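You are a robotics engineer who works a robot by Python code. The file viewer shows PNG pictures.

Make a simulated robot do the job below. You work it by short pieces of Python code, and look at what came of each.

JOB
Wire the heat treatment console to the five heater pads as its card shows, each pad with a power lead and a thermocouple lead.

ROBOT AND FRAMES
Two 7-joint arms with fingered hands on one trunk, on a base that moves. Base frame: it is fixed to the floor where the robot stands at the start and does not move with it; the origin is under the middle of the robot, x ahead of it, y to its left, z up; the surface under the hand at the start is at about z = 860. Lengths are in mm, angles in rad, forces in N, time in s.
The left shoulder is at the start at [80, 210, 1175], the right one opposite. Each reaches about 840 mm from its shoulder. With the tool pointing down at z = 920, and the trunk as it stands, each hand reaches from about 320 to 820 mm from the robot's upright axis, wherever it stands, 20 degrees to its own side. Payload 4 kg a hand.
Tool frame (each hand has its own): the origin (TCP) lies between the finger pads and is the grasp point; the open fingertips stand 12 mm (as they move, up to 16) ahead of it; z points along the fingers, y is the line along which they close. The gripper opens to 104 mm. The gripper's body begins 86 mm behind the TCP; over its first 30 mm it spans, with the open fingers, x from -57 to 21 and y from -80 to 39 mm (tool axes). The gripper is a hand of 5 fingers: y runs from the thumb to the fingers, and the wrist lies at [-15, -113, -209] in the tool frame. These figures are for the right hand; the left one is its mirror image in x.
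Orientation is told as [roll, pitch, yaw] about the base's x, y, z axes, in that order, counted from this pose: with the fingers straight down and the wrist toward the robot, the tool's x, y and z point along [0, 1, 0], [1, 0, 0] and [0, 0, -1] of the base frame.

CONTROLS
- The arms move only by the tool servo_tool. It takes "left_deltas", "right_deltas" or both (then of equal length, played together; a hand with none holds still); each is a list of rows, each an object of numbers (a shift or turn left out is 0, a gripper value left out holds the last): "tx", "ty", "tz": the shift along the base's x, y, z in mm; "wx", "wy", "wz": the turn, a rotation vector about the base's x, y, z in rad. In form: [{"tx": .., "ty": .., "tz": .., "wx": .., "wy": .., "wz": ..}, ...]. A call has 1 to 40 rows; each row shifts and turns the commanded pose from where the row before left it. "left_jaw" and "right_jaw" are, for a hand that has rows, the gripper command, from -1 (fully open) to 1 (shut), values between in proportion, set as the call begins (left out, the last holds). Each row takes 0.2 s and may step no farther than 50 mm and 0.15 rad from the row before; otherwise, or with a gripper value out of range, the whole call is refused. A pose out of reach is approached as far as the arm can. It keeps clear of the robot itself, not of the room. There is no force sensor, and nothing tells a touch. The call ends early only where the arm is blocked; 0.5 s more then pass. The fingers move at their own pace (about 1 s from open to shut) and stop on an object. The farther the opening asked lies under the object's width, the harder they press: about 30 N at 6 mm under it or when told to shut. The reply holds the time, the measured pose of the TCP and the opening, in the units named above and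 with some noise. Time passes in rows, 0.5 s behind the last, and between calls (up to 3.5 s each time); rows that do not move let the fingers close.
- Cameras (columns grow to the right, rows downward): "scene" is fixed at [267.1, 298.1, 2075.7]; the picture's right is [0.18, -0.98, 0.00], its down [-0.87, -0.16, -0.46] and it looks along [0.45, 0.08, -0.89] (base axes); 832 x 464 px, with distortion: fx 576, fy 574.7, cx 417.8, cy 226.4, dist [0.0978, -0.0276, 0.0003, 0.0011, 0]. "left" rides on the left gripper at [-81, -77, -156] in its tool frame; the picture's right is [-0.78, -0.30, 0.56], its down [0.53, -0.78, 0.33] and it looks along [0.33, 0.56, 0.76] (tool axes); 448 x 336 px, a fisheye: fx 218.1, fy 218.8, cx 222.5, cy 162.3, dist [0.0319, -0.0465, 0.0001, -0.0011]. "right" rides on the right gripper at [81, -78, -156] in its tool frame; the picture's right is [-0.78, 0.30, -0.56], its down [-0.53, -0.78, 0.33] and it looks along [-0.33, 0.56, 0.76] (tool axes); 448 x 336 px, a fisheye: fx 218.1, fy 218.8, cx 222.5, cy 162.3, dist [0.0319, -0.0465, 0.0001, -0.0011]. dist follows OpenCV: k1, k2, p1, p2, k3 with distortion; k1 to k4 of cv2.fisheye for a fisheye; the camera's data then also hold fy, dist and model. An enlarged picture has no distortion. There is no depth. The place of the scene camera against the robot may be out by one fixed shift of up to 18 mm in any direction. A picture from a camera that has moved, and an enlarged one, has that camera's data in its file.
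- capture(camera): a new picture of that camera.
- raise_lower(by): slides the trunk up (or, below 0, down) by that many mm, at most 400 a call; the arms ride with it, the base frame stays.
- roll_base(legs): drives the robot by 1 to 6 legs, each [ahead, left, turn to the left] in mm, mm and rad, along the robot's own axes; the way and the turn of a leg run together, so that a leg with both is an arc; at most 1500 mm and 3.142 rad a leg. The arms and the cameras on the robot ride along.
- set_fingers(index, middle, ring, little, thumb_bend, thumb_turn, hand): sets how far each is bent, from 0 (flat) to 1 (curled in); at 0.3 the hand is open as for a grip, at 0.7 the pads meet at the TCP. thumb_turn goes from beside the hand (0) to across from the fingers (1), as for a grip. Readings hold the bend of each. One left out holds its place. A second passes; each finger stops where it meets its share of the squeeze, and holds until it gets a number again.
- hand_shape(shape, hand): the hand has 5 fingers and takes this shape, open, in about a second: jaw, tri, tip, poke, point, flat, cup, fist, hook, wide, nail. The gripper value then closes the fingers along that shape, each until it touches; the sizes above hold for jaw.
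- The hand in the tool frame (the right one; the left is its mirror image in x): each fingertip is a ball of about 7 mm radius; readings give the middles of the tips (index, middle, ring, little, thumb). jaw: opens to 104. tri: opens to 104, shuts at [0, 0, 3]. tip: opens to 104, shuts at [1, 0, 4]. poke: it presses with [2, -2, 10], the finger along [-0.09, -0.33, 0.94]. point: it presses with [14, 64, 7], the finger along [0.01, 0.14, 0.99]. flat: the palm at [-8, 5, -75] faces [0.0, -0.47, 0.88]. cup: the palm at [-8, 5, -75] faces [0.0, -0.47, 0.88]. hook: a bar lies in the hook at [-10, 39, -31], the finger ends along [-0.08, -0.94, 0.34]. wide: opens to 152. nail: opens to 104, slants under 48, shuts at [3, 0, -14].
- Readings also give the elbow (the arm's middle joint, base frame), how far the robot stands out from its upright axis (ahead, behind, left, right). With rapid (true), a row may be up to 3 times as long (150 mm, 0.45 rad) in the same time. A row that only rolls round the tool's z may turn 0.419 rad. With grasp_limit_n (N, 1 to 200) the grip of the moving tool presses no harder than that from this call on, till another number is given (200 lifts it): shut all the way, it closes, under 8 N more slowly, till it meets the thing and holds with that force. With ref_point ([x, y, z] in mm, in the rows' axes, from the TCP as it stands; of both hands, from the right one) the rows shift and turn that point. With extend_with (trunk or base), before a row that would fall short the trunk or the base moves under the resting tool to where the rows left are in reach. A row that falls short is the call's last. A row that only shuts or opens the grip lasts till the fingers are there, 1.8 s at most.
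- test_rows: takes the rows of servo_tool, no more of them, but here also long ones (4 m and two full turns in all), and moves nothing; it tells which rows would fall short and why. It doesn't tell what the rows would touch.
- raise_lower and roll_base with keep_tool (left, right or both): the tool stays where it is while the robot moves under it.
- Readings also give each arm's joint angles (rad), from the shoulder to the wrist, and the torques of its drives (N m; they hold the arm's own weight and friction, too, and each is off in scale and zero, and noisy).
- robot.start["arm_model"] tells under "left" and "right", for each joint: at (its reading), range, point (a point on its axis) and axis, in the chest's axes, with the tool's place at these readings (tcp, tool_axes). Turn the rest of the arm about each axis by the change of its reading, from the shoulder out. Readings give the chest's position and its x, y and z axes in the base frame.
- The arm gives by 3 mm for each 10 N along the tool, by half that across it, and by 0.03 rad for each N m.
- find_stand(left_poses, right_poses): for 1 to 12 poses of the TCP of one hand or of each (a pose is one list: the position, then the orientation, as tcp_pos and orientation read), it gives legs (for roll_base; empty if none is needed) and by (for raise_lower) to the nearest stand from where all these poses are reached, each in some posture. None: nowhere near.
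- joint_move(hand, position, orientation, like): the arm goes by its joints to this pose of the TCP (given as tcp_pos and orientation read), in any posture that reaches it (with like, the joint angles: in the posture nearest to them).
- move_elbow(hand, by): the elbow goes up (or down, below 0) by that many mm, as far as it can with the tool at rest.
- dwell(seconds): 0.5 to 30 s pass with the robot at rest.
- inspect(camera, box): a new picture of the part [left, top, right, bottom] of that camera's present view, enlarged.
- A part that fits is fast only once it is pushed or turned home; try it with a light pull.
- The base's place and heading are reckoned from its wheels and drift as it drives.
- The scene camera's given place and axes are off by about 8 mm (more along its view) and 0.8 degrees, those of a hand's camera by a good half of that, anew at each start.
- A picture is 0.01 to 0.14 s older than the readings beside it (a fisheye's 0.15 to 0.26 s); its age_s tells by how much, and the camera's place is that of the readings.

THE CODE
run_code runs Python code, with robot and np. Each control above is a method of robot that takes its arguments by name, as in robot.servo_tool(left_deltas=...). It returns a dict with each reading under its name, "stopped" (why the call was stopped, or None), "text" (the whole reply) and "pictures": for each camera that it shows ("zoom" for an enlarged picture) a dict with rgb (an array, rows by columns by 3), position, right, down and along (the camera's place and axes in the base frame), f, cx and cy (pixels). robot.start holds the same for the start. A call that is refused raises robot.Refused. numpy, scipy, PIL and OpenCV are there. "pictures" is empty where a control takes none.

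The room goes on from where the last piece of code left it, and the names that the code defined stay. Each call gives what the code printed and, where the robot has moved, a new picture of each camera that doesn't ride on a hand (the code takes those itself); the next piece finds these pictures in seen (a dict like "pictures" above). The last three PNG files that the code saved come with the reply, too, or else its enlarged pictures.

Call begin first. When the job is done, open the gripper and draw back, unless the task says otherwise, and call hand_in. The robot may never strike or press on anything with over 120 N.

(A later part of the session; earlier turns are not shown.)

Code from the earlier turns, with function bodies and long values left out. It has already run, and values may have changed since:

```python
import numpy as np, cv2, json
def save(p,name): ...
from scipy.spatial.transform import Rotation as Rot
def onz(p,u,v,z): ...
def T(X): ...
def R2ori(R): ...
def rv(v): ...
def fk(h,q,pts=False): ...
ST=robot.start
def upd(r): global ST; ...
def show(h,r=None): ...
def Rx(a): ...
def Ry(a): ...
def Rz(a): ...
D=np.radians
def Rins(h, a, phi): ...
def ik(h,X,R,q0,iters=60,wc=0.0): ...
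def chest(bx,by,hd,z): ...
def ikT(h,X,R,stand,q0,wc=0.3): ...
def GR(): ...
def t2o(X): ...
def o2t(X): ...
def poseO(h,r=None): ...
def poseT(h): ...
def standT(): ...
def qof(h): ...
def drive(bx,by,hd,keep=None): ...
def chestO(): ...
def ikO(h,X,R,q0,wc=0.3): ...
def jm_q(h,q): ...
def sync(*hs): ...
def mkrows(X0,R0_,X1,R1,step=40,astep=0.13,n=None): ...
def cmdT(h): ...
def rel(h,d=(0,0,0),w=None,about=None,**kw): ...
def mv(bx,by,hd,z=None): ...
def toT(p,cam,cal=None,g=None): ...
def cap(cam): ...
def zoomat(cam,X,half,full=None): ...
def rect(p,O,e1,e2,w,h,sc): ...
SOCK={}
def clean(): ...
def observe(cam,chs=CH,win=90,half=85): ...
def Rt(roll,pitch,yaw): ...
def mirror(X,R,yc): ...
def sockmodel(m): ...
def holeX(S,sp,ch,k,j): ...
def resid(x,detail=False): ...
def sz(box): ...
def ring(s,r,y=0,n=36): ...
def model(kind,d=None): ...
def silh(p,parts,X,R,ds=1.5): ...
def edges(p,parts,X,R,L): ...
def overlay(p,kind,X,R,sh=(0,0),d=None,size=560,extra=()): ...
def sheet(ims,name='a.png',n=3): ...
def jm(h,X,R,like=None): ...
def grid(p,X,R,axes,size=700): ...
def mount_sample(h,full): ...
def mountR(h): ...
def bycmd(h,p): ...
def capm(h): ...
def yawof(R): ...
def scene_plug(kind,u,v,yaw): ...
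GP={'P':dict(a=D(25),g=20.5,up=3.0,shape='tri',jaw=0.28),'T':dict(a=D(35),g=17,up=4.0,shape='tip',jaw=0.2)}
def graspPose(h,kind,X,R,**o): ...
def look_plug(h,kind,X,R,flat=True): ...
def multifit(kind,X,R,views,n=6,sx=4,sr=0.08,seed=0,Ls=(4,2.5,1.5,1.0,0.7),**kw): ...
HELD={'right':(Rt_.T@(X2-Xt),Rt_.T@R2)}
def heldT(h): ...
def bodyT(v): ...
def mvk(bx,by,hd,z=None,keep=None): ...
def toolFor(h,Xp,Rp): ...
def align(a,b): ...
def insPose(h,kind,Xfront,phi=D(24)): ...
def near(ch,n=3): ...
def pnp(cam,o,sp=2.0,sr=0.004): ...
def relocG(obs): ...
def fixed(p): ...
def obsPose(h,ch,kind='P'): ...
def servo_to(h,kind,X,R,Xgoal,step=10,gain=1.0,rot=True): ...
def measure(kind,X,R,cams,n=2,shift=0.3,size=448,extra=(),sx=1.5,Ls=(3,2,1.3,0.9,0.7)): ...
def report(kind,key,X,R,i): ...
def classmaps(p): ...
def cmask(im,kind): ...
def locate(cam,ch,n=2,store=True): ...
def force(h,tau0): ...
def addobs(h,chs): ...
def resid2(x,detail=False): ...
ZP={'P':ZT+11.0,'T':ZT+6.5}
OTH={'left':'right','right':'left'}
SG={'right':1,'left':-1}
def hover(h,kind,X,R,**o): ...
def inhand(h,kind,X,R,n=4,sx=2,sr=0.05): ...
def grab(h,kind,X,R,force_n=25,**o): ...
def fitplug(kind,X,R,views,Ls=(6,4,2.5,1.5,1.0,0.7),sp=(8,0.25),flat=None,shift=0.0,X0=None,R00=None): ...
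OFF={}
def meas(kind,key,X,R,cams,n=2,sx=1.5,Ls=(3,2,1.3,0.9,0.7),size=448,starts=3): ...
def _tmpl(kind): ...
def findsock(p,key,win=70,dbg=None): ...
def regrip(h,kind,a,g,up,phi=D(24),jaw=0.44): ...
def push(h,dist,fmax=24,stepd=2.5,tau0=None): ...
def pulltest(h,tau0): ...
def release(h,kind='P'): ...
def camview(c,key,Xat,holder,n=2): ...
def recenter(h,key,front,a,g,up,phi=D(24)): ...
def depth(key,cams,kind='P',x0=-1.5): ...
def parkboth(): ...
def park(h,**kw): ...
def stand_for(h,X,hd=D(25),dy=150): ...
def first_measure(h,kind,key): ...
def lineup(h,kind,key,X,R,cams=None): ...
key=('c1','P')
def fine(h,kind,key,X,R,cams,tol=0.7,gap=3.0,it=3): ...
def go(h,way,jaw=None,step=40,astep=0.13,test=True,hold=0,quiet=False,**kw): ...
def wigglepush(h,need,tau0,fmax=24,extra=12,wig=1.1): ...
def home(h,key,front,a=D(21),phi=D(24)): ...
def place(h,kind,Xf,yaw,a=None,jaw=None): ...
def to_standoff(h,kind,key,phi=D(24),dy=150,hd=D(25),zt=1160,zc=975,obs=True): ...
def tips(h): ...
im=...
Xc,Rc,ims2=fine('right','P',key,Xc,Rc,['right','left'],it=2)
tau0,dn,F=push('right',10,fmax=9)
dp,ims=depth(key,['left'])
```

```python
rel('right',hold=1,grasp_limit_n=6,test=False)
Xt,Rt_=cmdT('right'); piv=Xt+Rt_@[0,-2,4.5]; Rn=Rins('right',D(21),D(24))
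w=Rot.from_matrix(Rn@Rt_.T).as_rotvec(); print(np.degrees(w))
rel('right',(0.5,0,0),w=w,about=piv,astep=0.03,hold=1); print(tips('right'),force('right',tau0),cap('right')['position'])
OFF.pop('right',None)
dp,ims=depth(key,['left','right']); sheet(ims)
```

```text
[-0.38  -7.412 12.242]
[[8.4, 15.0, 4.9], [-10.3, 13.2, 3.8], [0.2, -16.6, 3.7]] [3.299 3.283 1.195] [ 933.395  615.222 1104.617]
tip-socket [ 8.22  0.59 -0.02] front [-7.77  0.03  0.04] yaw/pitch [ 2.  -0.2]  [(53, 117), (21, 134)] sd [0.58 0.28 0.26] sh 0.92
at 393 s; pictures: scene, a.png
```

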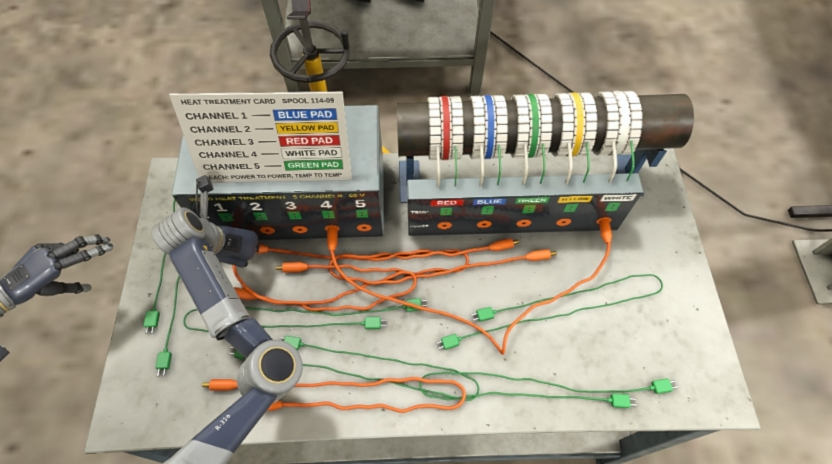

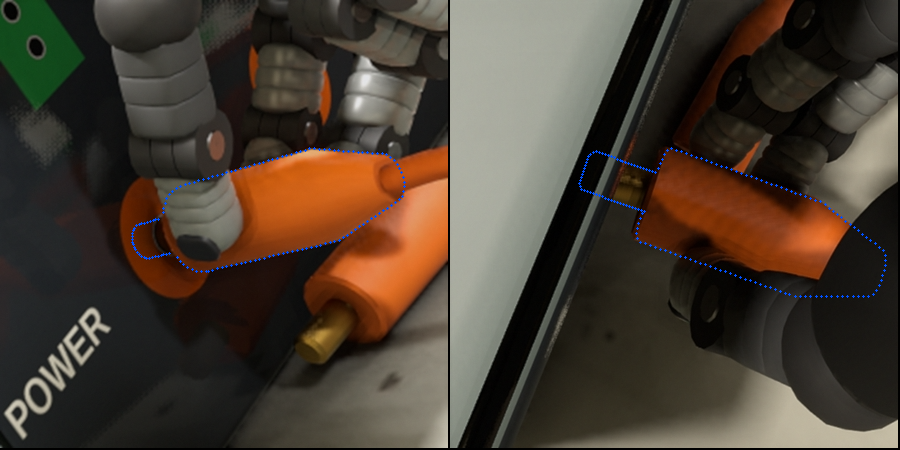

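```python
rel('right',jaw=1.0,hold=3,grasp_limit_n=25,test=False); print(tips('right'),force('right',tau0))
wigglepush('right',7.8,tau0,extra=9)
dp,ims=depth(key,['left']); sheet(ims); print(cap('right')['position'])
```

```text
[[8.8, 14.0, 3.8], [-8.0, 12.2, 2.2], [-0.1, -15.9, 3.2]] [4.114 2.925 0.576]
push 2.5:-0.7/7N 5.0:-0.5/12N 7.5:2.3/15N 9.0:1.9/15N 10.5:2.1/19N 12.0:5.4/17N 13.5:6.5/19N 15.0:7.9/20N 16.5:9.3/21N w 13.4 [-4.9, -15.1, 2.4]
tip-socket [ 8.7   0.17 -0.09] front [-7.3   0.04  0.02] yaw/pitch [ 0.5 -0.4]  [(51, 114)] sd [0.89 0.29 0.27] sh 0.09
[ 943.441  614.339 1105.529]
at 400 s; pictures: scene, a.png
```

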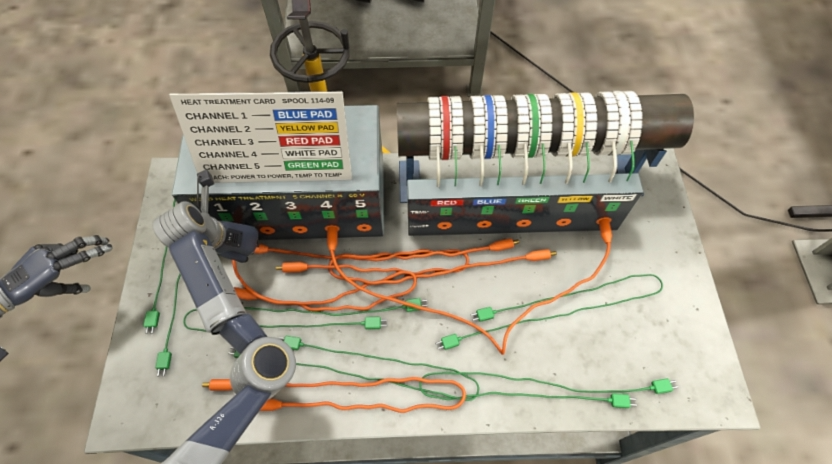

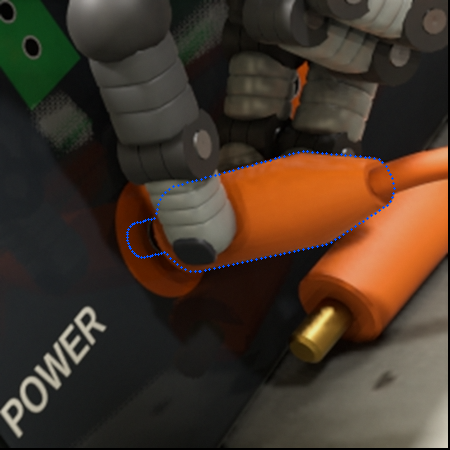

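```python
rel('right',(-5,0,0),step=2,test=False); print(force('right',tau0)); release('right')
upd(robot.hand_shape(shape='tip',hand='right'))
def tailpose(h,Xf,s=49,a=D(35),phi=D(24),d=np.array([1,0,0.])):
    R=Rins(h,a,phi); return Xf-d*s-R@[0.5*SG[h],0,3.6],R
Xn,Rn=tailpose('right',SOCK[key]+[-7.3,0,0]); upv=Rx(D(24))@[0,0,1.]
go('right',[(Xn+upv*45+[-10,0,0],Rn)],jaw=0.45,hold=1); go('right',[(Xn+upv*24,Rn)],step=10,hold=2); OFF.pop('right',None)
dp,ims=depth(key,['left','right']); print(OFF.get('right',[None])[0],tips('right')); sheet(ims)
```

```text
[12.922  3.096 -1.246]
tip-socket [10.67  0.46  0.26] front [-5.32 -0.12  0.03] yaw/pitch [2.1 0.8]  [(52, 117), (72, 130)] sd [0.22 0.18 0.21] sh 0.21
[2.894 1.916 2.734] [[0.0, 20.5, 2.9], [-8.7, -3.4, -46.6], [0.9, -22.1, 2.5]]
at 409 s; pictures: scene, a.png
```

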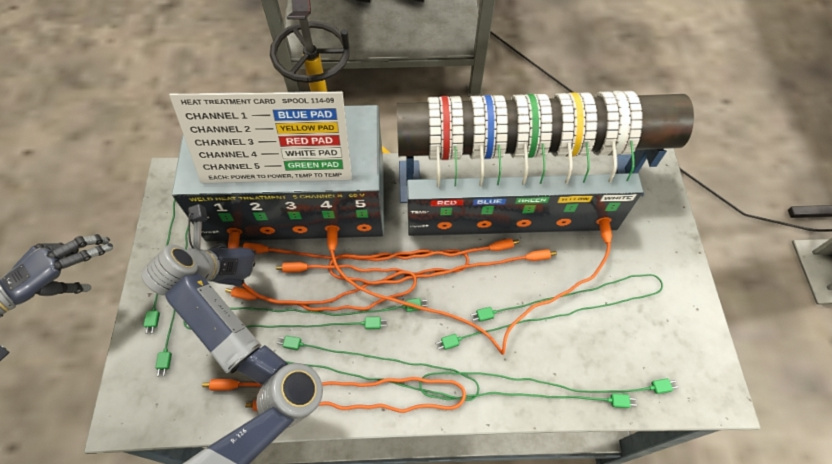

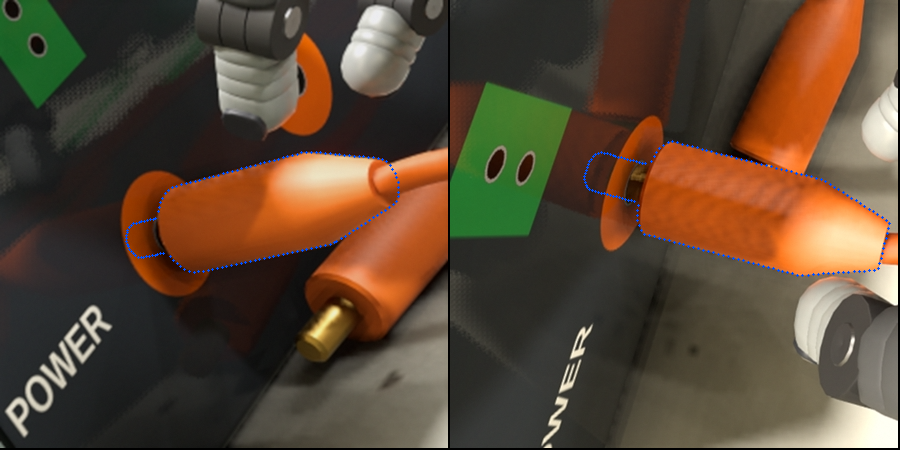

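```python
def truetool(h):
    """tool pose in the table frame from the last PnP of its camera"""
    X,R=cmdT(h); b=bycmd(h,{}); return b['position']+OFF[h][0]+OFF[h][1]@(X-b['position']),OFF[h][1]@R
Xtt,Rtt=truetool('right'); print(Xtt-cmdT('right')[0],poseT('right')[0]-cmdT('right')[0])
Xn,Rn=tailpose('right',SOCK[key]+[dp,0,0],d=np.array([1,0.015,0.005]))
rel('right',Xn-Xtt,step=6,hold=1); tau0=np.array(ST['right_joint torques'])
rel('right',jaw=1.0,hold=3,grasp_limit_n=8,test=False); print(tips('right'),ST['right_gripper_width'],force('right',tau0))
im0=[zoomat(c,SOCK[key]-[35,0,0],48)['rgb'] for c in ('left','right')]
rel('right',hold=2,grasp_limit_n=25,test=False); print(tips('right'),ST['right_gripper_width'],force('right',tau0))
wigglepush('right',-dp,tau0,extra=11,fmax=26,wig=0.9)
dp,ims=depth(key,['left','right']); sheet(im0+ims,n=2)
```

```text
[0.946 1.848 2.577] [-0.678  1.465  1.663]
[[1.3, 10.9, 3.7], [-8.1, -3.2, -57.0], [0.1, -12.2, 3.2]] 7.8 [1.426 1.13  1.013]
[[1.0, 9.9, 4.1], [-8.6, -2.5, -58.0], [0.0, -10.7, 1.1]] 7.1 [1.407 0.992 0.742]
push 2.5:0.5/8N 5.0:1.0/12N 7.5:0.9/17N 9.0:2.0/18N 10.5:4.0/21N 12.0:6.4/16N 13.5:6.5/19N 15.0:6.8/21N w 7.0 [-2.8, -11.2, 1.3]
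tip-socket [15.83  0.19  0.55] front [-0.17  0.06  0.09] yaw/pitch [0.5 1.6]  [(37, 116), (54, 130)] sd [0.25 0.19 0.22] sh 0.07
at 418 s; pictures: scene, a.png
```

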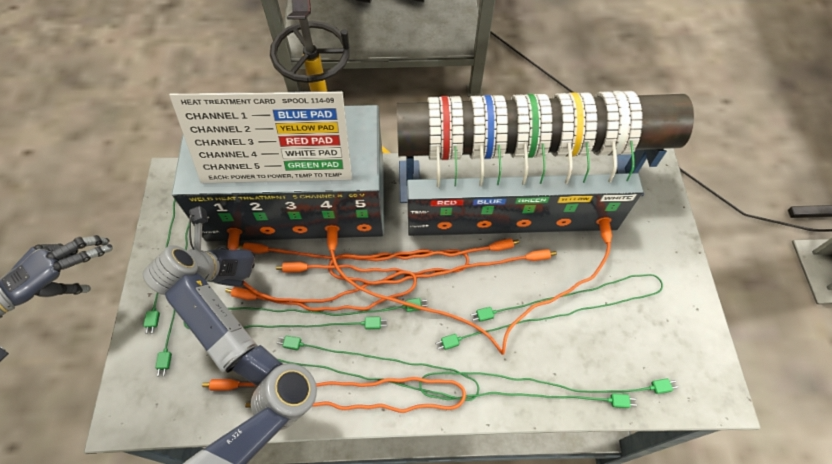

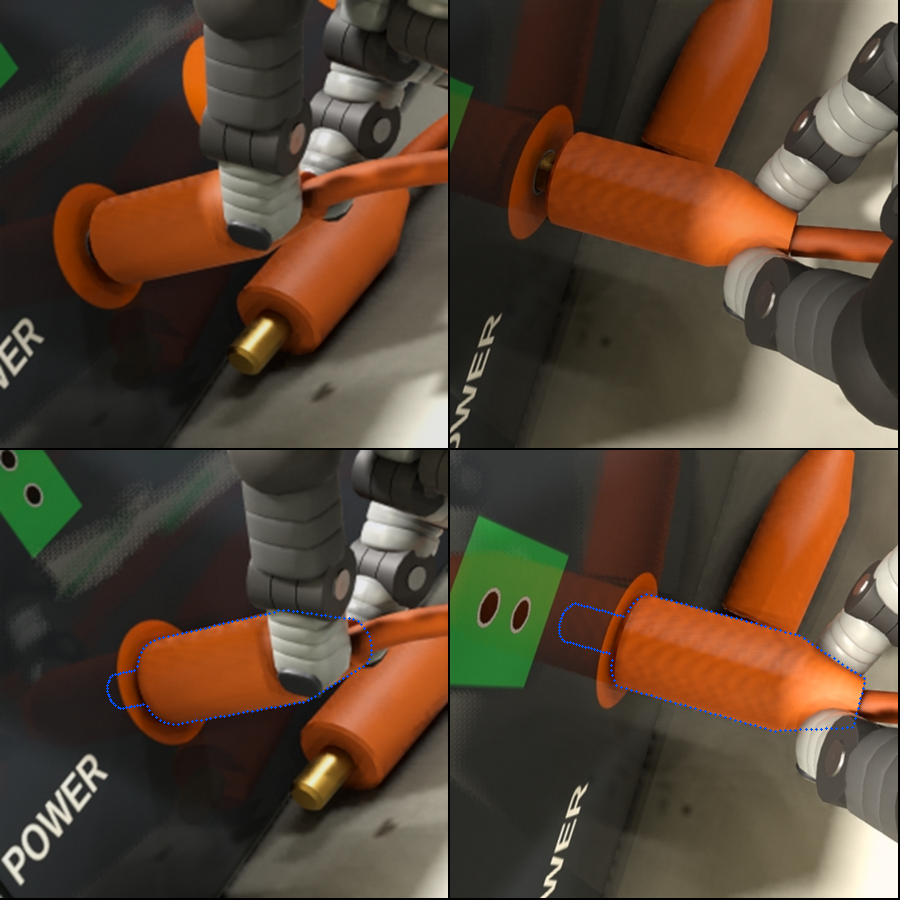

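```python
pulltest('right',tau0); release('right')
dp,ims=depth(key,['left','right']); parkboth()
DONE={('white','P'):-0.5,('c4','P'):-0.3,key:dp}
S=cap('scene'); save(sz([170,200,500,340]),'b.png'); sheet(ims)
```

```text
pull 5.0/11N 10.0/3N 12.5/-3N 13.7/-8N
tip-socket [15.37  0.21  0.35] front [-0.62 -0.    0.12] yaw/pitch [0.7 0.8]  [(53, 116), (70, 126)] sd [0.23 0.18 0.22] sh 0.12
at 435 s; pictures: scene, b.png, a.png
```

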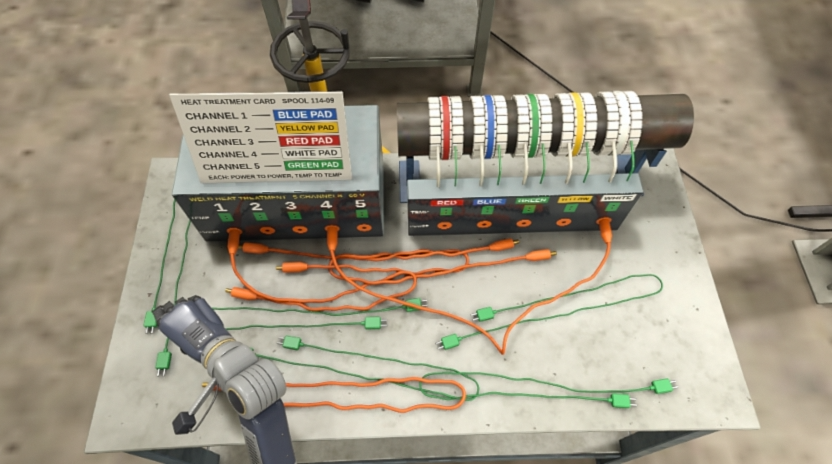

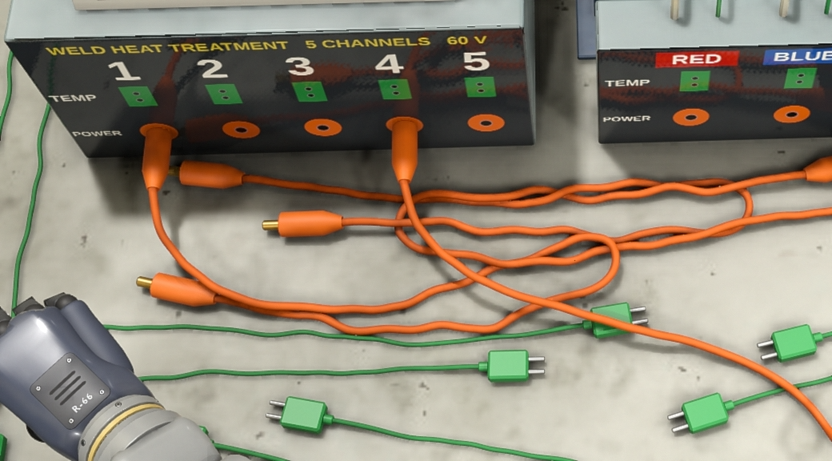

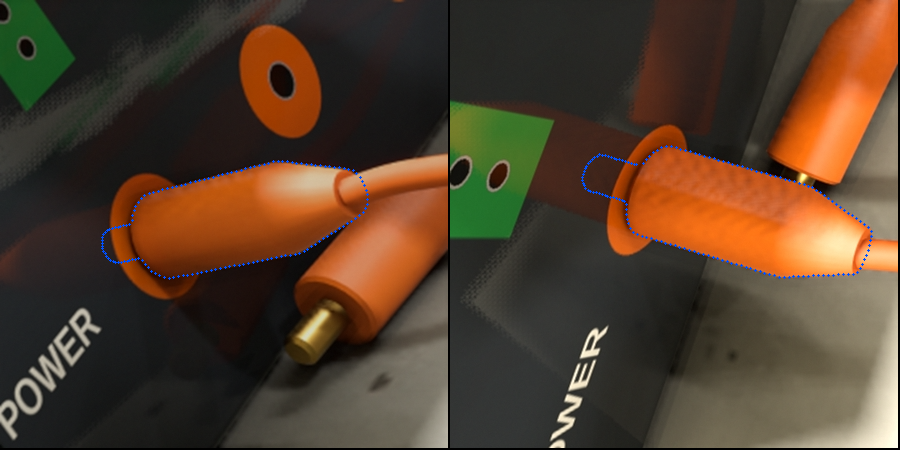

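```python
Xp,Rp,im0=scene_plug('P',243,293,78)
TIPP=dict(shape='tip',a=D(35),g=15,up=0.0,jaw=0.42)
Xp,Rp,im1=hover('right','P',Xp,Rp,**TIPP); print(tips('right')); sheet([im0,im1])
```

```text
scene plug [803.772 619.401 871.574] 75.27584018197034 [(105, 126)]
hover [-1.597 -4.369 -0.029] 0.1 [(64, 135)]
hover2 [-0.68   0.039 -0.056] [(76, 134)]
[[-0.1, 22.2, 4.4], [-8.7, -3.5, -47.0], [0.6, -22.7, 2.5]]
at 440 s; pictures: scene, a.png
```

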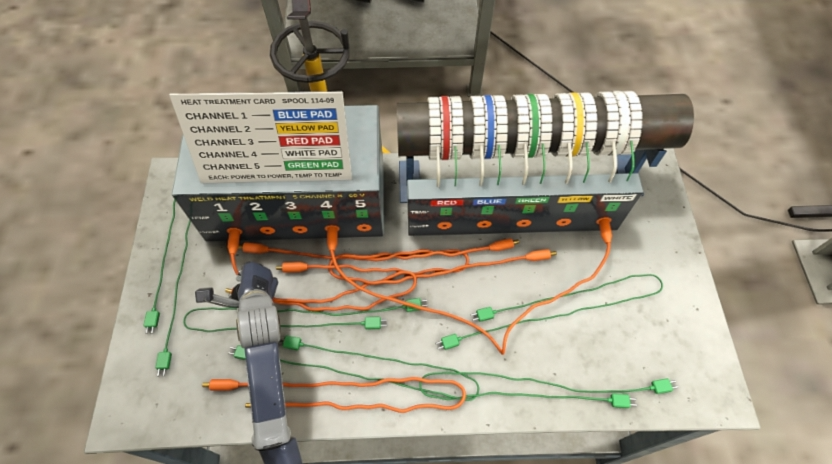

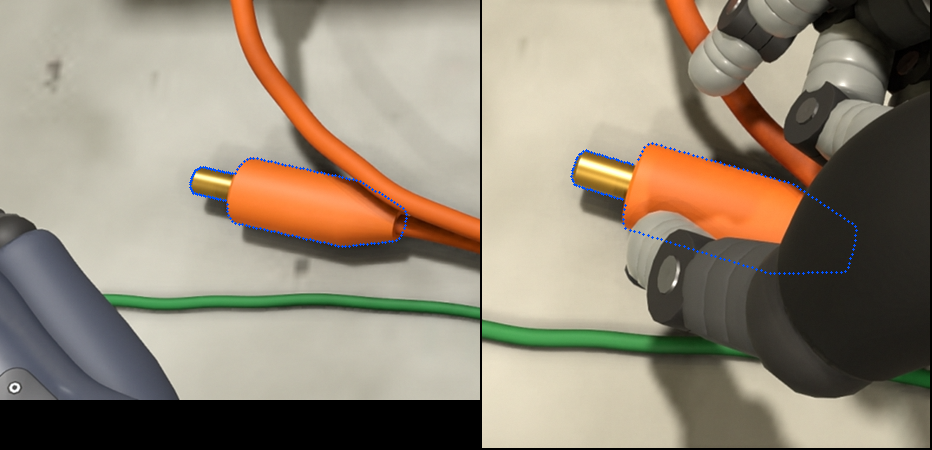

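```python
TIPP.update(g=13,up=0.3)
def grab(h,kind,X,R,force_n=18,lift=44,**o):
    Xg,Rg=graspPose(h,kind,X,R,**o)
    go(h,[(Xg+[0,0,8],Rg)],step=10); tau0=np.array(ST[h+'_joint torques']); go(h,[(Xg,Rg)],step=4,hold=1); print('down',poseT(h)[0]-Xg,force(h,tau0))
    rel(h,jaw=1.0,hold=4,grasp_limit_n=8); print('w',ST[h+'_gripper_width'],poseT(h)[0]-Xg)
    rel(h,(0,0,12),step=6); rel(h,hold=2,grasp_limit_n=force_n); rel(h,(0,0,lift),step=22,hold=2)
    print('tips',tips(h))
    return inhand(h,kind,X+[0,0,lift+11],R,n=6,sr=0.1)
im=grab('right','P',Xp,Rp,lift=10,**TIPP)
rel('right',(-5,60,5),step=12,hold=1); im2=inhand('right','P',*heldT('right'),n=6,sr=0.1); sheet([im,im2])
```

```text
down [0.71  4.016 3.395] [ 0.272 -1.007 -4.666]
w 16.9 [1.647 3.613 1.195]
tips [[4.1, 13.4, 3.0], [-8.1, -3.0, -58.6], [-3.4, -15.3, 3.6]]
in hand [ 9.5 -4.1 10.5] dir [ 0.797 -0.271  0.539] tilt 32.6 moved [-3.8  1.8 -1.8] [(90, 133)] w 13.3
in hand [ 8.4 -3.4 11.5] dir [ 0.808 -0.262  0.528] tilt 31.9 moved [ 0.6 -0.5 -1.5] [(92, 135)] w 11.6
at 448 s; pictures: scene, a.png
```

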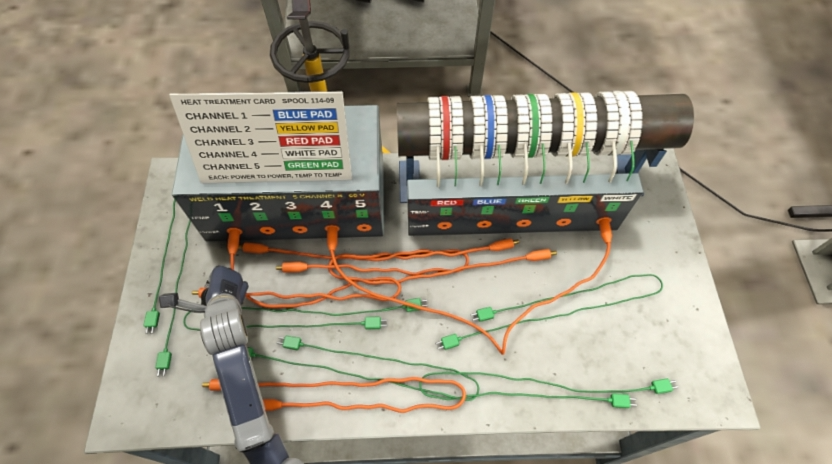

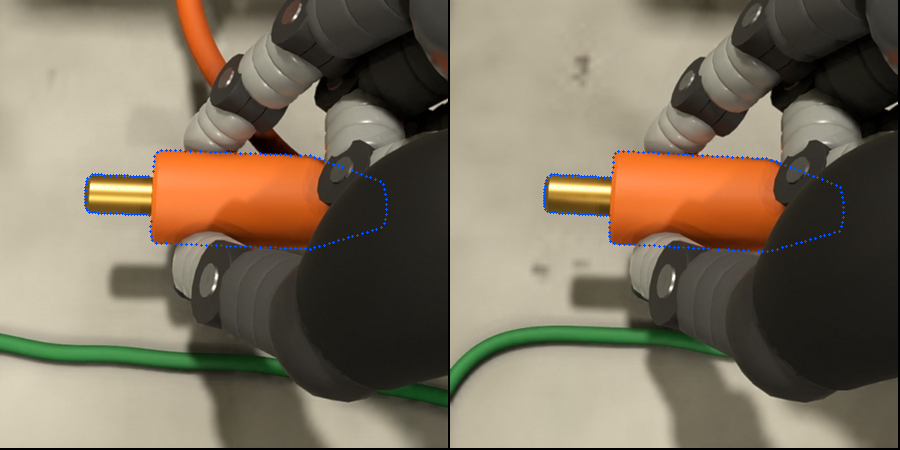

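```python
def place(h,kind,Xf,yaw,hi=40,jaw=None):
    d=HELD[h][1][:,0]
    if kind=='P':
        R=Rz(yaw)@Rins(h,np.arcsin(d[2]),0); R=align(R@d,Rz(yaw)[:,0])@R
    else:
        Rp=Rz(yaw) if (Rins(h,D(35),0)@HELD[h][1])[2,2]>0 else Rz(yaw)@Rx(np.pi); R=Rp@HELD[h][1].T
    X=np.array([Xf[0],Xf[1],ZP[kind]])-R@HELD[h][0]
    go(h,[(X+[0,0,hi],R)],step=25,astep=0.1); go(h,[(X+[0,0,10],R)],step=15); tau0=np.array(ST[h+'_joint torques'])
    for dz in (4,2,0,-1.5):
        go(h,[(X+[0,0,dz],R)],step=4); F=force(h,tau0)
        if F[2]<-2.5: break
    print('placed',dz,F); rel(h,jaw=jaw or GP[kind]['jaw'],hold=3); rel(h,(0,0,50),step=12,hold=1)
    Xe=np.array([Xf[0],Xf[1],ZP[kind]]); f=capm(h); z=bycmd(h,zoomat(h,Xe-Rz(yaw)[:,0]*15,60,f))
    Xp,Rp,i=multifit(kind,Xe,Rz(yaw),[z],n=10,sx=5,sr=0.1,flat=ZP[kind]); print('lies at',Xp,np.degrees(yawof(Rp)),i['inl'])
    return Xp,Rp,overlay(z,kind,Xp,Rp,size=448)
Xp,Rp,im0=place('right','P',[812,705],D(85),hi=25)
rel('right',(0,0,30))
GP['P'].update(a=D(14),g=21,up=1.0,jaw=0.38)
Xp,Rp,im1=hover('right','P',Xp,Rp); sheet([im0,im1])
```

```text
placed -1.5 [ 2.02   1.06  -1.673]
lies at [793.506 711.75  871.605] 107.4532749612255 [(14, 134)]
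hover [ 1.208  0.167 -0.002] 1.1 [(14, 134)]
hover2 [-1.167 -2.212  0.003] [(15, 134)]
at 461 s; pictures: scene, a.png
```

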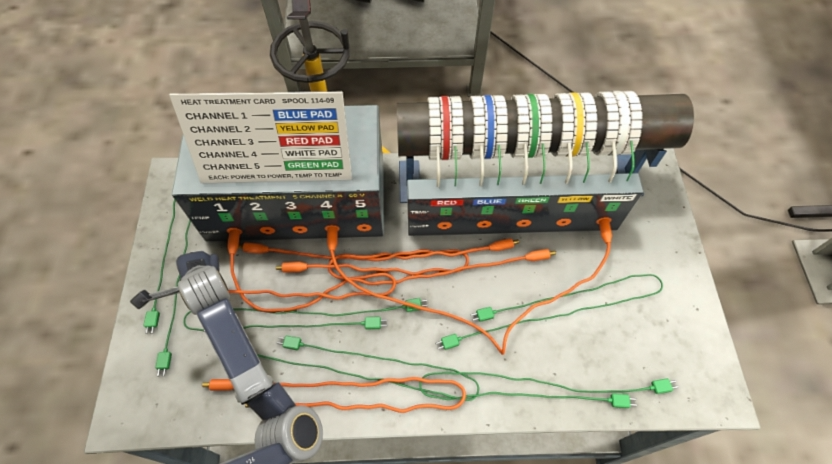

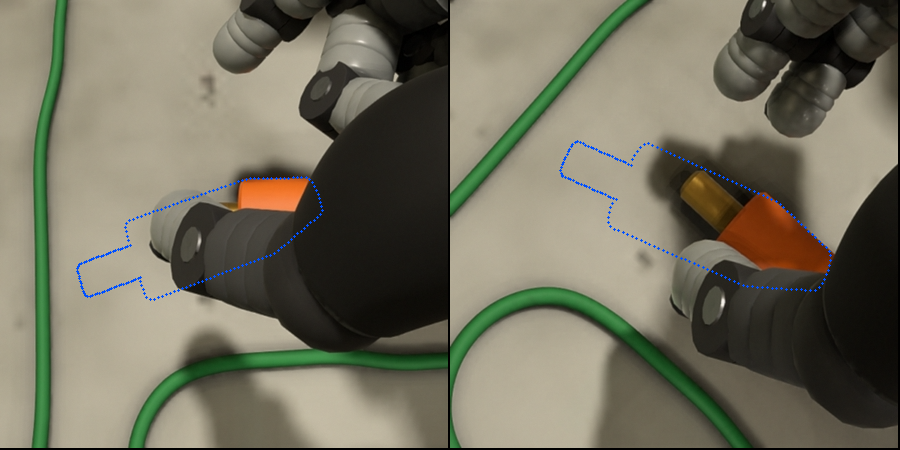

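```python
rel('right',(-60,130,110),step=30)
z=sz([170,250,320,335]); save(z,'a.png')
```

```text
at 463 s; pictures: scene, a.png
```

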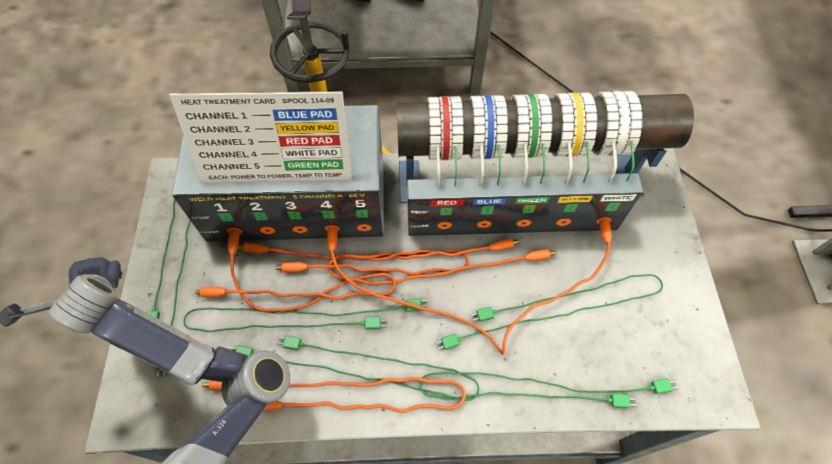

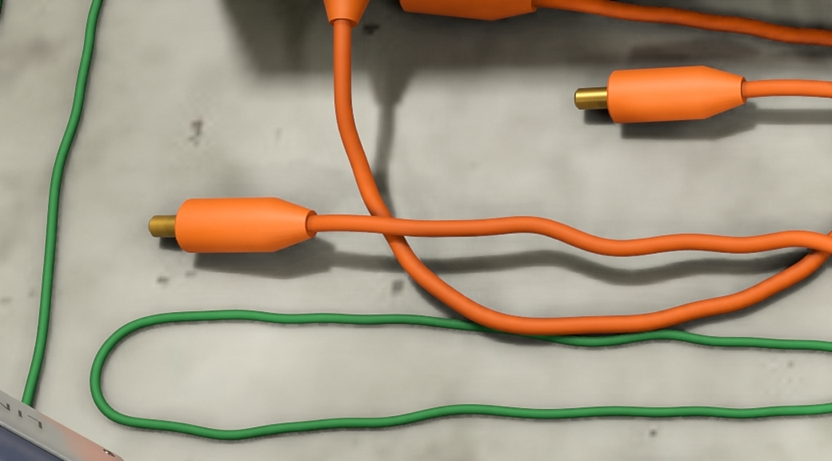

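```python
def graspPose(h,kind,X,R,**o):
    gp=dict(GP[kind]); gp.update(o); yw=yawof(R); A=align(Rz(yw)[:,0],R[:,0]); Rg=A@Rz(yw)@Rins(h,gp['a'],0)
    return X-R[:,0]*gp['g']+A@[0,0,gp['up']],Rg
def hover(h,kind,X,R,flat=True,**o):
    gp=dict(GP[kind]); gp.update(o)
    if ST[h+'_shape']!=gp['shape']: upd(robot.hand_shape(shape=gp['shape'],hand=h))
    Xg,Rg=graspPose(h,kind,X,R,**o); Xc,_=cmdT(h); fl=ZP[kind] if flat else None
    go(h,[([min(Xg[0],840),Xg[1],max(Xg[2]+110,min(Xc[2],1050))],Rg)],jaw=gp['jaw'],grasp_limit_n=8)
    go(h,[(Xg+[0,0,55],Rg)],step=25,hold=2)
    f=capm(h); z=bycmd(h,zoomat(h,X-R[:,0]*15,55,f))
    X2,R2,i=multifit(kind,X,R,[z],n=6,sx=4,sr=0.03,flat=fl,sp=(8,0.25) if flat else (4,0.08)); print('hover',X2-X,np.degrees(yawof(R2)-yawof(R)).round(1),i['inl'])
    if i['inl'][0][0]<35: sheet([overlay(z,kind,X2,R2)]); raise RuntimeError('poor fit')
    Xg,Rg=graspPose(h,kind,X2,R2,**o); go(h,[(Xg+[0,0,30],Rg)],step=15,hold=2)
    f=capm(h); z=bycmd(h,zoomat(h,X2-R2[:,0]*15,52,f)); X3,R3,i=fitplug(kind,X2,R2,[z],flat=fl,Ls=(2.5,1.5,1,0.7),sp=(8,0.25) if flat else (1.5,0.05)); print('hover2',X3-X2,i['inl'],'at',X3,R3[:,0])
    return X3,R3,overlay(z,kind,X3,R3,size=448)
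Xe=onz(z,176,225,873); Re=Rz(D(90))@Ry(D(12))
go('right',[(Xe+[-10,-10,90],Rz(D(90))@Rins('right',D(10),0))],hold=2)
vs=[zoomat('right',Xe-[0,15,0],55),z]; vs[0]['sig']=1.5; z['sig']=0.3
Xp,Rp,i=multifit('P',Xe,Re,vs,n=8,sx=3,sr=0.08); print(Xp,Rp[:,0],i['inl'],i['sh'])
sheet([overlay(v,'P',Xp,Rp,s_,size=448) for v,s_ in zip(vs,i['sh'])])
```

```text
[806.323 684.867 869.433] [ 0.1    0.973 -0.21 ] [(102, 135), (116, 120)] [[ 2.155  0.396]
 [-0.082  0.049]]
at 464 s; pictures: scene, a.png
```

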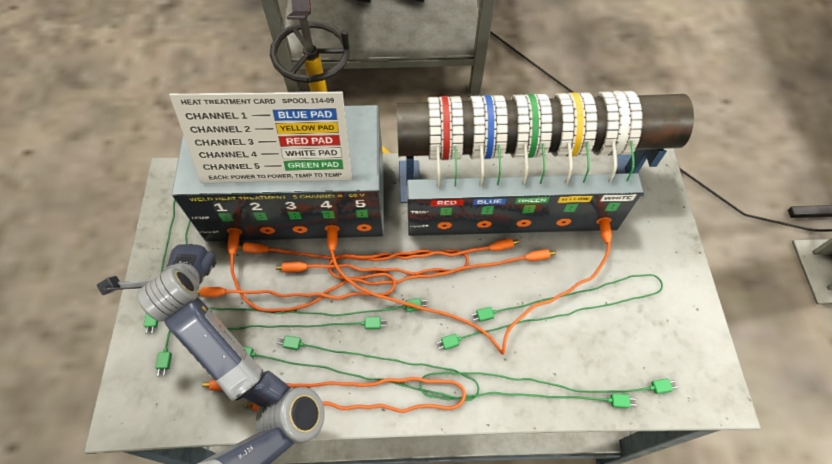

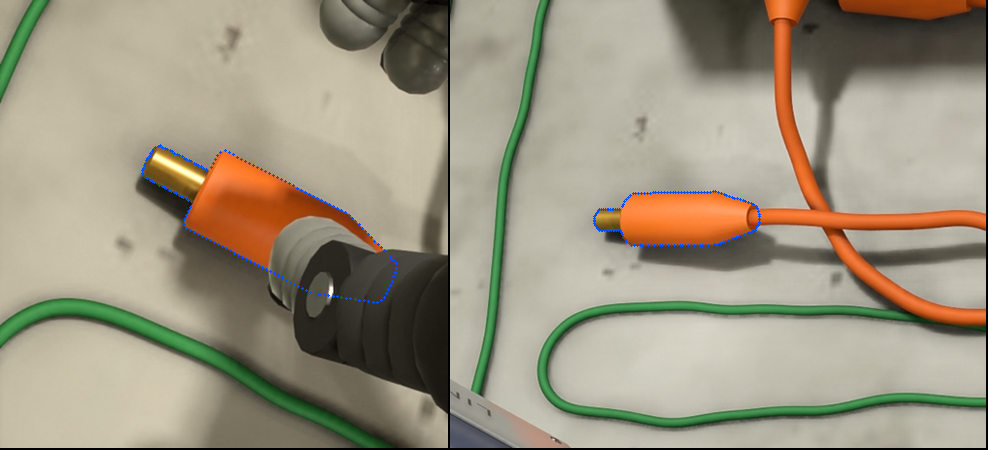

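```python
Xp=Xp+np.array([-0.7,-0.7,1.9])
Xp,Rp,im1=hover('right','P',Xp,Rp,flat=False,up=2.0)
Xp[2]=min(max(Xp[2],870.3),872.5)
im2=grab('right','P',Xp,Rp,force_n=16,up=2.0); sheet([im1,im2])
```

```text
hover [-1.124 -2.891 -1.888] 0.7 [(114, 135)]
hover2 [0.204 0.812 0.994] [(100, 132)] at [804.702 682.087 870.439] [ 0.082  0.981 -0.174]
down [1.278 2.424 1.942] [-1.183 -0.484 -0.109]
w 20.1 [1.319 2.62  2.142]
tips [[7.8, 14.4, 4.8], [-9.5, 14.7, 4.4], [0.8, -17.2, 3.0]]
in hand [18.8  0.7  8.4] dir [0.981 0.02  0.195] tilt 11.2 moved [ 0.6 -1.1 -0.5] [(90, 133)] w 17.2
at 473 s; pictures: scene, a.png
```

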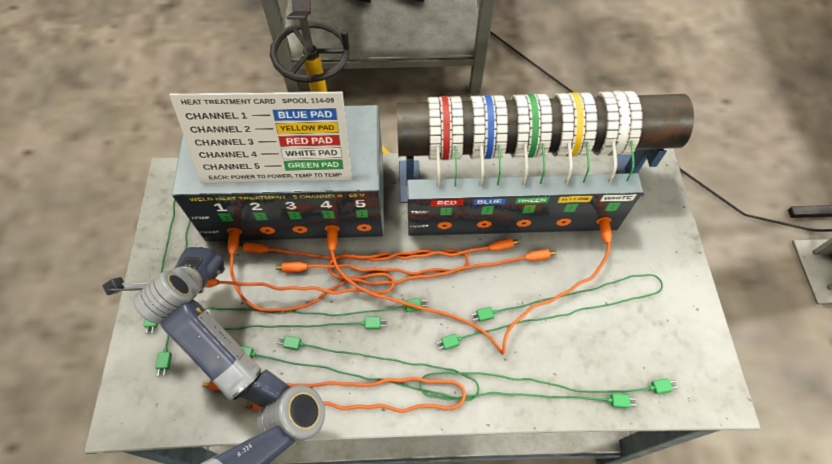

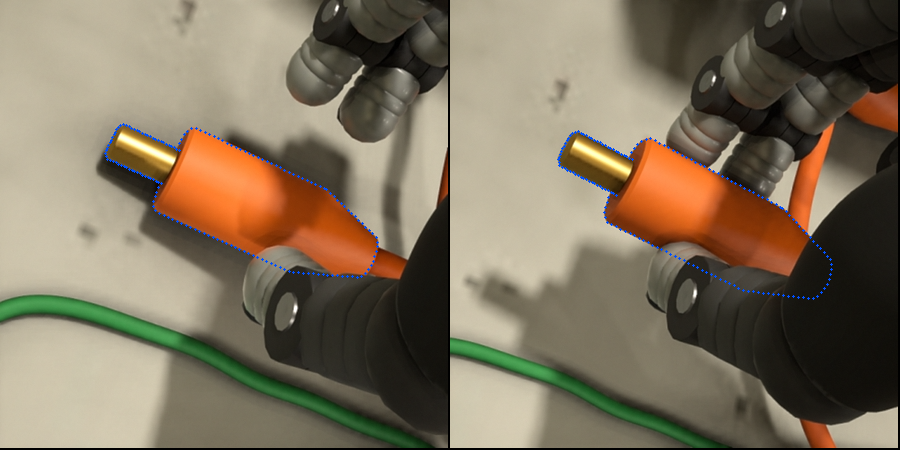

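```python
def carry_start(h,kind,key,X=770,z=1010,phi=D(24)):
    Xc,Rc=cmdT(h); bx,by,hd,_=standT()
    Xi,Ri=insPose(h,kind,SOCK[key],phi)
    go(h,[([min(Xc[0],800),Xc[1],z],None)],step=25); go(h,[([X,by-SG[h]*150,z],Ri)],step=25,astep=0.1)
key=('blue','P'); carry_start('right','P',key)
mvk(160,480,D(25),1160); save(sz([200,200,560,380]),'a.png')
mvk(160,300,D(25),1160); save(sz([200,200,560,380]),'b.png'); print(tips('right'))
```

```text
stand [ 160.528  476.013    0.441 1159.9  ]
stand [ 160.215  300.05     0.435 1158.8  ]
[[8.3, 14.1, 3.7], [-8.0, 13.7, 3.8], [0.9, -17.6, 3.2]]
at 483 s; pictures: scene, a.png, b.png
```

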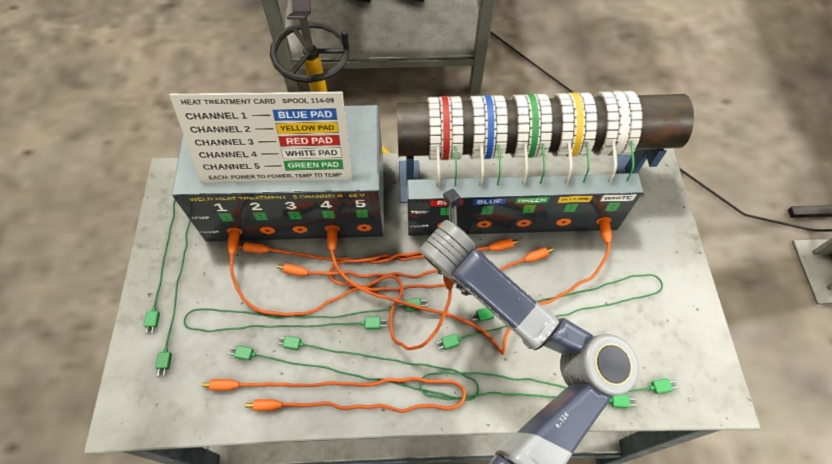

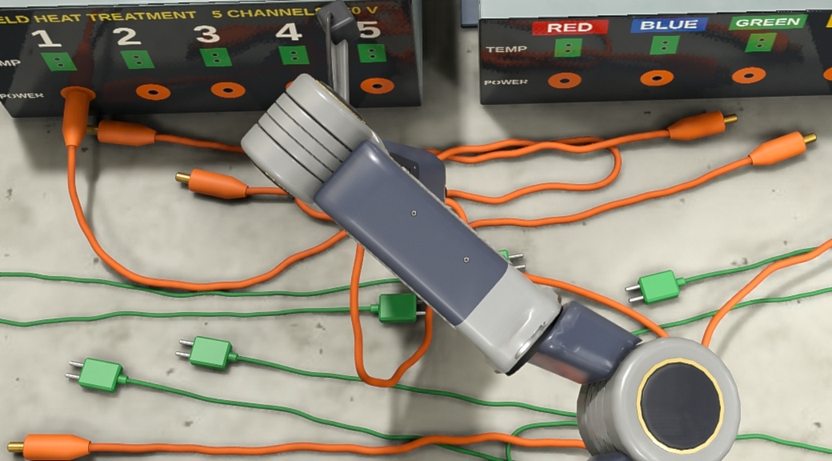

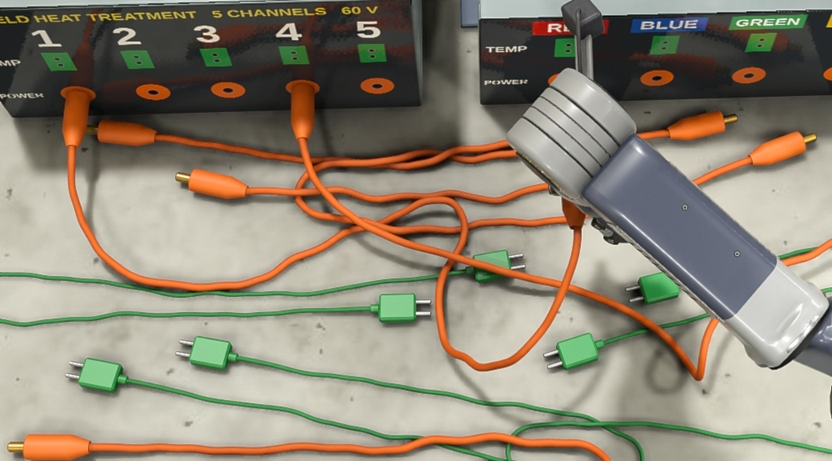

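```python
def to_standoff(h,kind,key,phi=D(24),dy=150,hd=D(25),zt=1160):
    s=SG[h]; bx,by,h0,_=standT(); tgt=SOCK[key][1]+s*dy
    if abs(by-tgt)>40 or abs(bx-160)>15 or abs(h0-s*hd)>0.06: mvk(160,tgt,s*hd,zt)
    Xi,Ri=insPose(h,kind,SOCK[key]+[-95,0,25 if kind=='P' else 8],phi)
    go(h,[(Xi,Ri)],step=20,astep=0.1,hold=1); print('q',qof(h))
    go(OTH[h],[obsPose(OTH[h],key[0])],hold=2)
def approachP(h,key,**kw):
    to_standoff(h,'P',key,**kw)
    X,R,ims0=first_measure(h,'P',key)
    X,R,ims=lineup(h,'P',key,X,R)
    X,R,ims2=fine(h,'P',key,X,R,[h,OTH[h],'scene'],it=3); return X,R,(ims2 or ims)
Xc,Rc,ims=approachP('right',key); sheet(ims)
```

```text
stand [ 162.162  214.28     0.44  1159.4  ]
q [ 1.079  1.527 -1.482  1.389  1.222 -1.676  2.375]
reloc [-0.002  1.062  2.743] [9] cost 3.2
in hand [19.4 -0.   7.9] dir [0.986 0.003 0.166] tilt 9.6 moved [0.5 0.4 0.9] [(81, 131)] w 15.7
tip-socket [-76.55  -0.61  27.81] front [-92.55  -0.58  27.52] yaw/pitch [-0.1  1. ]  [(82, 131), (81, 134), (30, 121)] sd [0.17 0.17 0.26] sh 0.21
   sig [('right', 0.25), ('left', 0.25), ('scene', 0.25)]
tip-socket [-42.94  -3.85   2.43] front [-58.88  -2.52   1.95] yaw/pitch [-4.8  1.7]  [(87, 131), (89, 123), (37, 122)] sd [0.25 0.24 0.3 ] sh 1.19
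   sig [('right', 1.2), ('left', 0.25), ('scene', 0.25)]
tip-socket [-4.95 -0.12  1.53] front [-20.92   0.33   0.72] yaw/pitch [-1.6  2.9]  [(23, 129), (55, 118), (42, 121)] sd [0.29 0.28 0.36] sh 1.23
   sig [('right', 1.2), ('left', 0.25), ('scene', 0.25)]
camera at full depth X 974 z 1095
tip-socket [-2.94  0.89 -0.53] front [-18.94   0.81  -0.68] yaw/pitch [0.3 0.5]  [(7, 129), (55, 117), (43, 120)] sd [0.29 0.29 0.37] sh 0.66
   sig [('right', 1.2), ('left', 0.25), ('scene', 0.25)]
tip-socket [-2.49  0.04  0.69] front [-18.49  -0.01   0.52] yaw/pitch [0.2 0.6]  [(7, 129), (56, 117), (41, 120)] sd [0.3  0.29 0.37] sh 0.68
   sig [('right', 1.2), ('left', 0.25), ('scene', 0.25)]
at 501 s; pictures: scene, a.png
```

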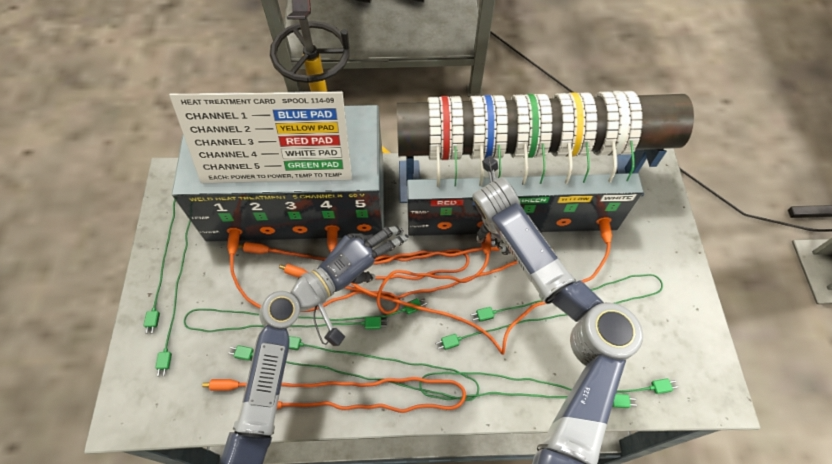

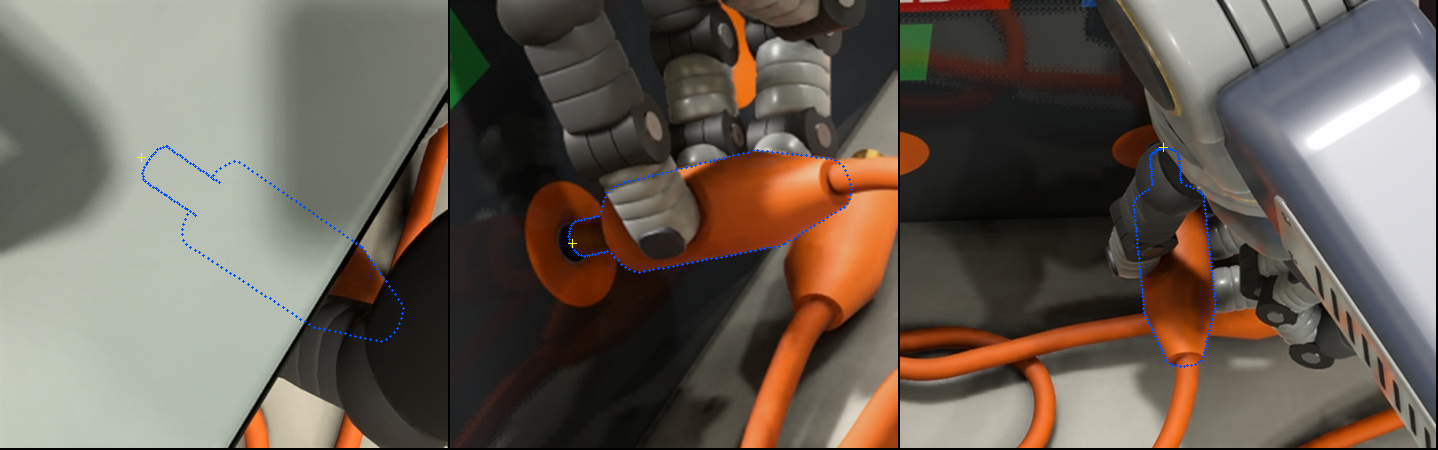

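```python
def stage1(h,key,X,R):
    e=X+R[:,0]*16-SOCK[key]; rel(h,(0,-e[1]*0.7,-e[2]*0.7),test=False)
    tau0,dn,F=push(h,-e[0]+7,fmax=9)
    if F[0]>9: print('early resistance'); dp,ims=depth(key,[OTH[h],'scene']); return dp,tau0,ims
    rel(h,hold=1,grasp_limit_n=24,test=False)
    push(h,9,fmax=12.5,stepd=2,tau0=tau0)
    dp,ims=depth(key,[OTH[h],'scene']); return dp,tau0,ims
def tailpose(h,Xf,s=49,a=D(35),phi=D(24),d=np.array([1,0,0.])):
    R=Rins(h,a,phi); return Xf-d*s-R@[0.5*SG[h],0,3.6],R
def stage2(h,key,dp,tau0):
    F=force(h,tau0); rel(h,(-max(0,F[0]-5)/3.0,0,0),step=2,test=False); release(h)
    upd(robot.hand_shape(shape='tip',hand=h)); upv=Rx(SG[h]*D(24))@[0,0,1.]
    Xn,Rn=tailpose(h,SOCK[key]+[dp,0,0])
    go(h,[(Xn+upv*45+[-10,0,0],Rn)],jaw=0.45,hold=1); go(h,[(Xn+upv*24,Rn)],step=10,hold=2); OFF.pop(h,None)
    dp,ims=depth(key,[OTH[h],h])
    if dp<-11.5 or h not in OFF: sheet(ims); raise RuntimeError('check plug')
    Xtt,Rtt=truetool(h); Xn,Rn=tailpose(h,SOCK[key]+[dp,0,0]); rel(h,Xn-Xtt,step=6,hold=1); tau0=np.array(ST[h+'_joint torques'])
    rel(h,jaw=1.0,hold=3,grasp_limit_n=8,test=False); rel(h,hold=2,grasp_limit_n=25,test=False); print(tips(h),ST[h+'_gripper_width'])
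    wigglepush(h,-dp,tau0,extra=12,fmax=26,wig=0.9)
    dp,ims=depth(key,[OTH[h],h])
    if dp<-1.2: sheet(ims); raise RuntimeError('not home')
    pulltest(h,tau0); release(h); dp,ims=depth(key,[OTH[h],h]); DONE[key]=dp; return dp,ims
dp,tau0,ims=stage1('right',key,Xc,Rc)
if dp>-9.5: dp,ims2=stage2('right',key,dp,tau0); ims+=ims2
sheet(ims,n=2)
```

```text
push 2.5:1.2/-1N 5.0:3.5/-0N 7.5:6.1/1N 9.5:7.3/3N F [3.1 2.1 2.9] w 15.8
push 2.0:2.0/4N 4.0:3.0/4N 6.0:4.9/7N 8.0:5.4/10N 9.0:7.6/12N F [11.9  1.9  0.9] w 13.6
tip-socket [10.88  0.35  0.18] front [-5.11 -0.01 -0.2 ] yaw/pitch [1.3 1.4]  [(58, 116), (37, 120)] sd [0.29 0.21 0.23] sh 0.16
tip-socket [11.06  0.01  0.15] front [-4.94  0.19 -0.04] yaw/pitch [-0.6  0.7]  [(71, 115), (70, 130)] sd [0.21 0.18 0.21] sh 0.14
[[1.5, 7.1, 4.4], [-9.5, -1.6, -59.5], [1.2, -13.8, 1.9]] 6.5
push 2.5:0.6/12N 5.0:-0.3/15N 6.5:-0.0/18N 8.0:2.0/19N 9.5:4.9/15N 11.0:5.5/20N 12.5:5.7/19N 14.0:5.4/23N 15.5:5.9/24N 17.0:8.1/30N w 6.0 [-1.7, -11.8, 2.2]
tip-socket [16.03  0.02  0.19] front [0.03 0.12 0.09] yaw/pitch [-0.4  0.4]  [(43, 114), (60, 129)] sd [0.25 0.19 0.22] sh 0.06
pull 5.0/19N 10.0/11N 15.0/2N
tip-socket [15.42 -0.11  0.01] front [-0.58  0.18  0.07] yaw/pitch [-1.  -0.2]  [(63, 115), (60, 124)] sd [0.24 0.19 0.22] sh 0.09
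at 535 s; pictures: scene, a.png
```

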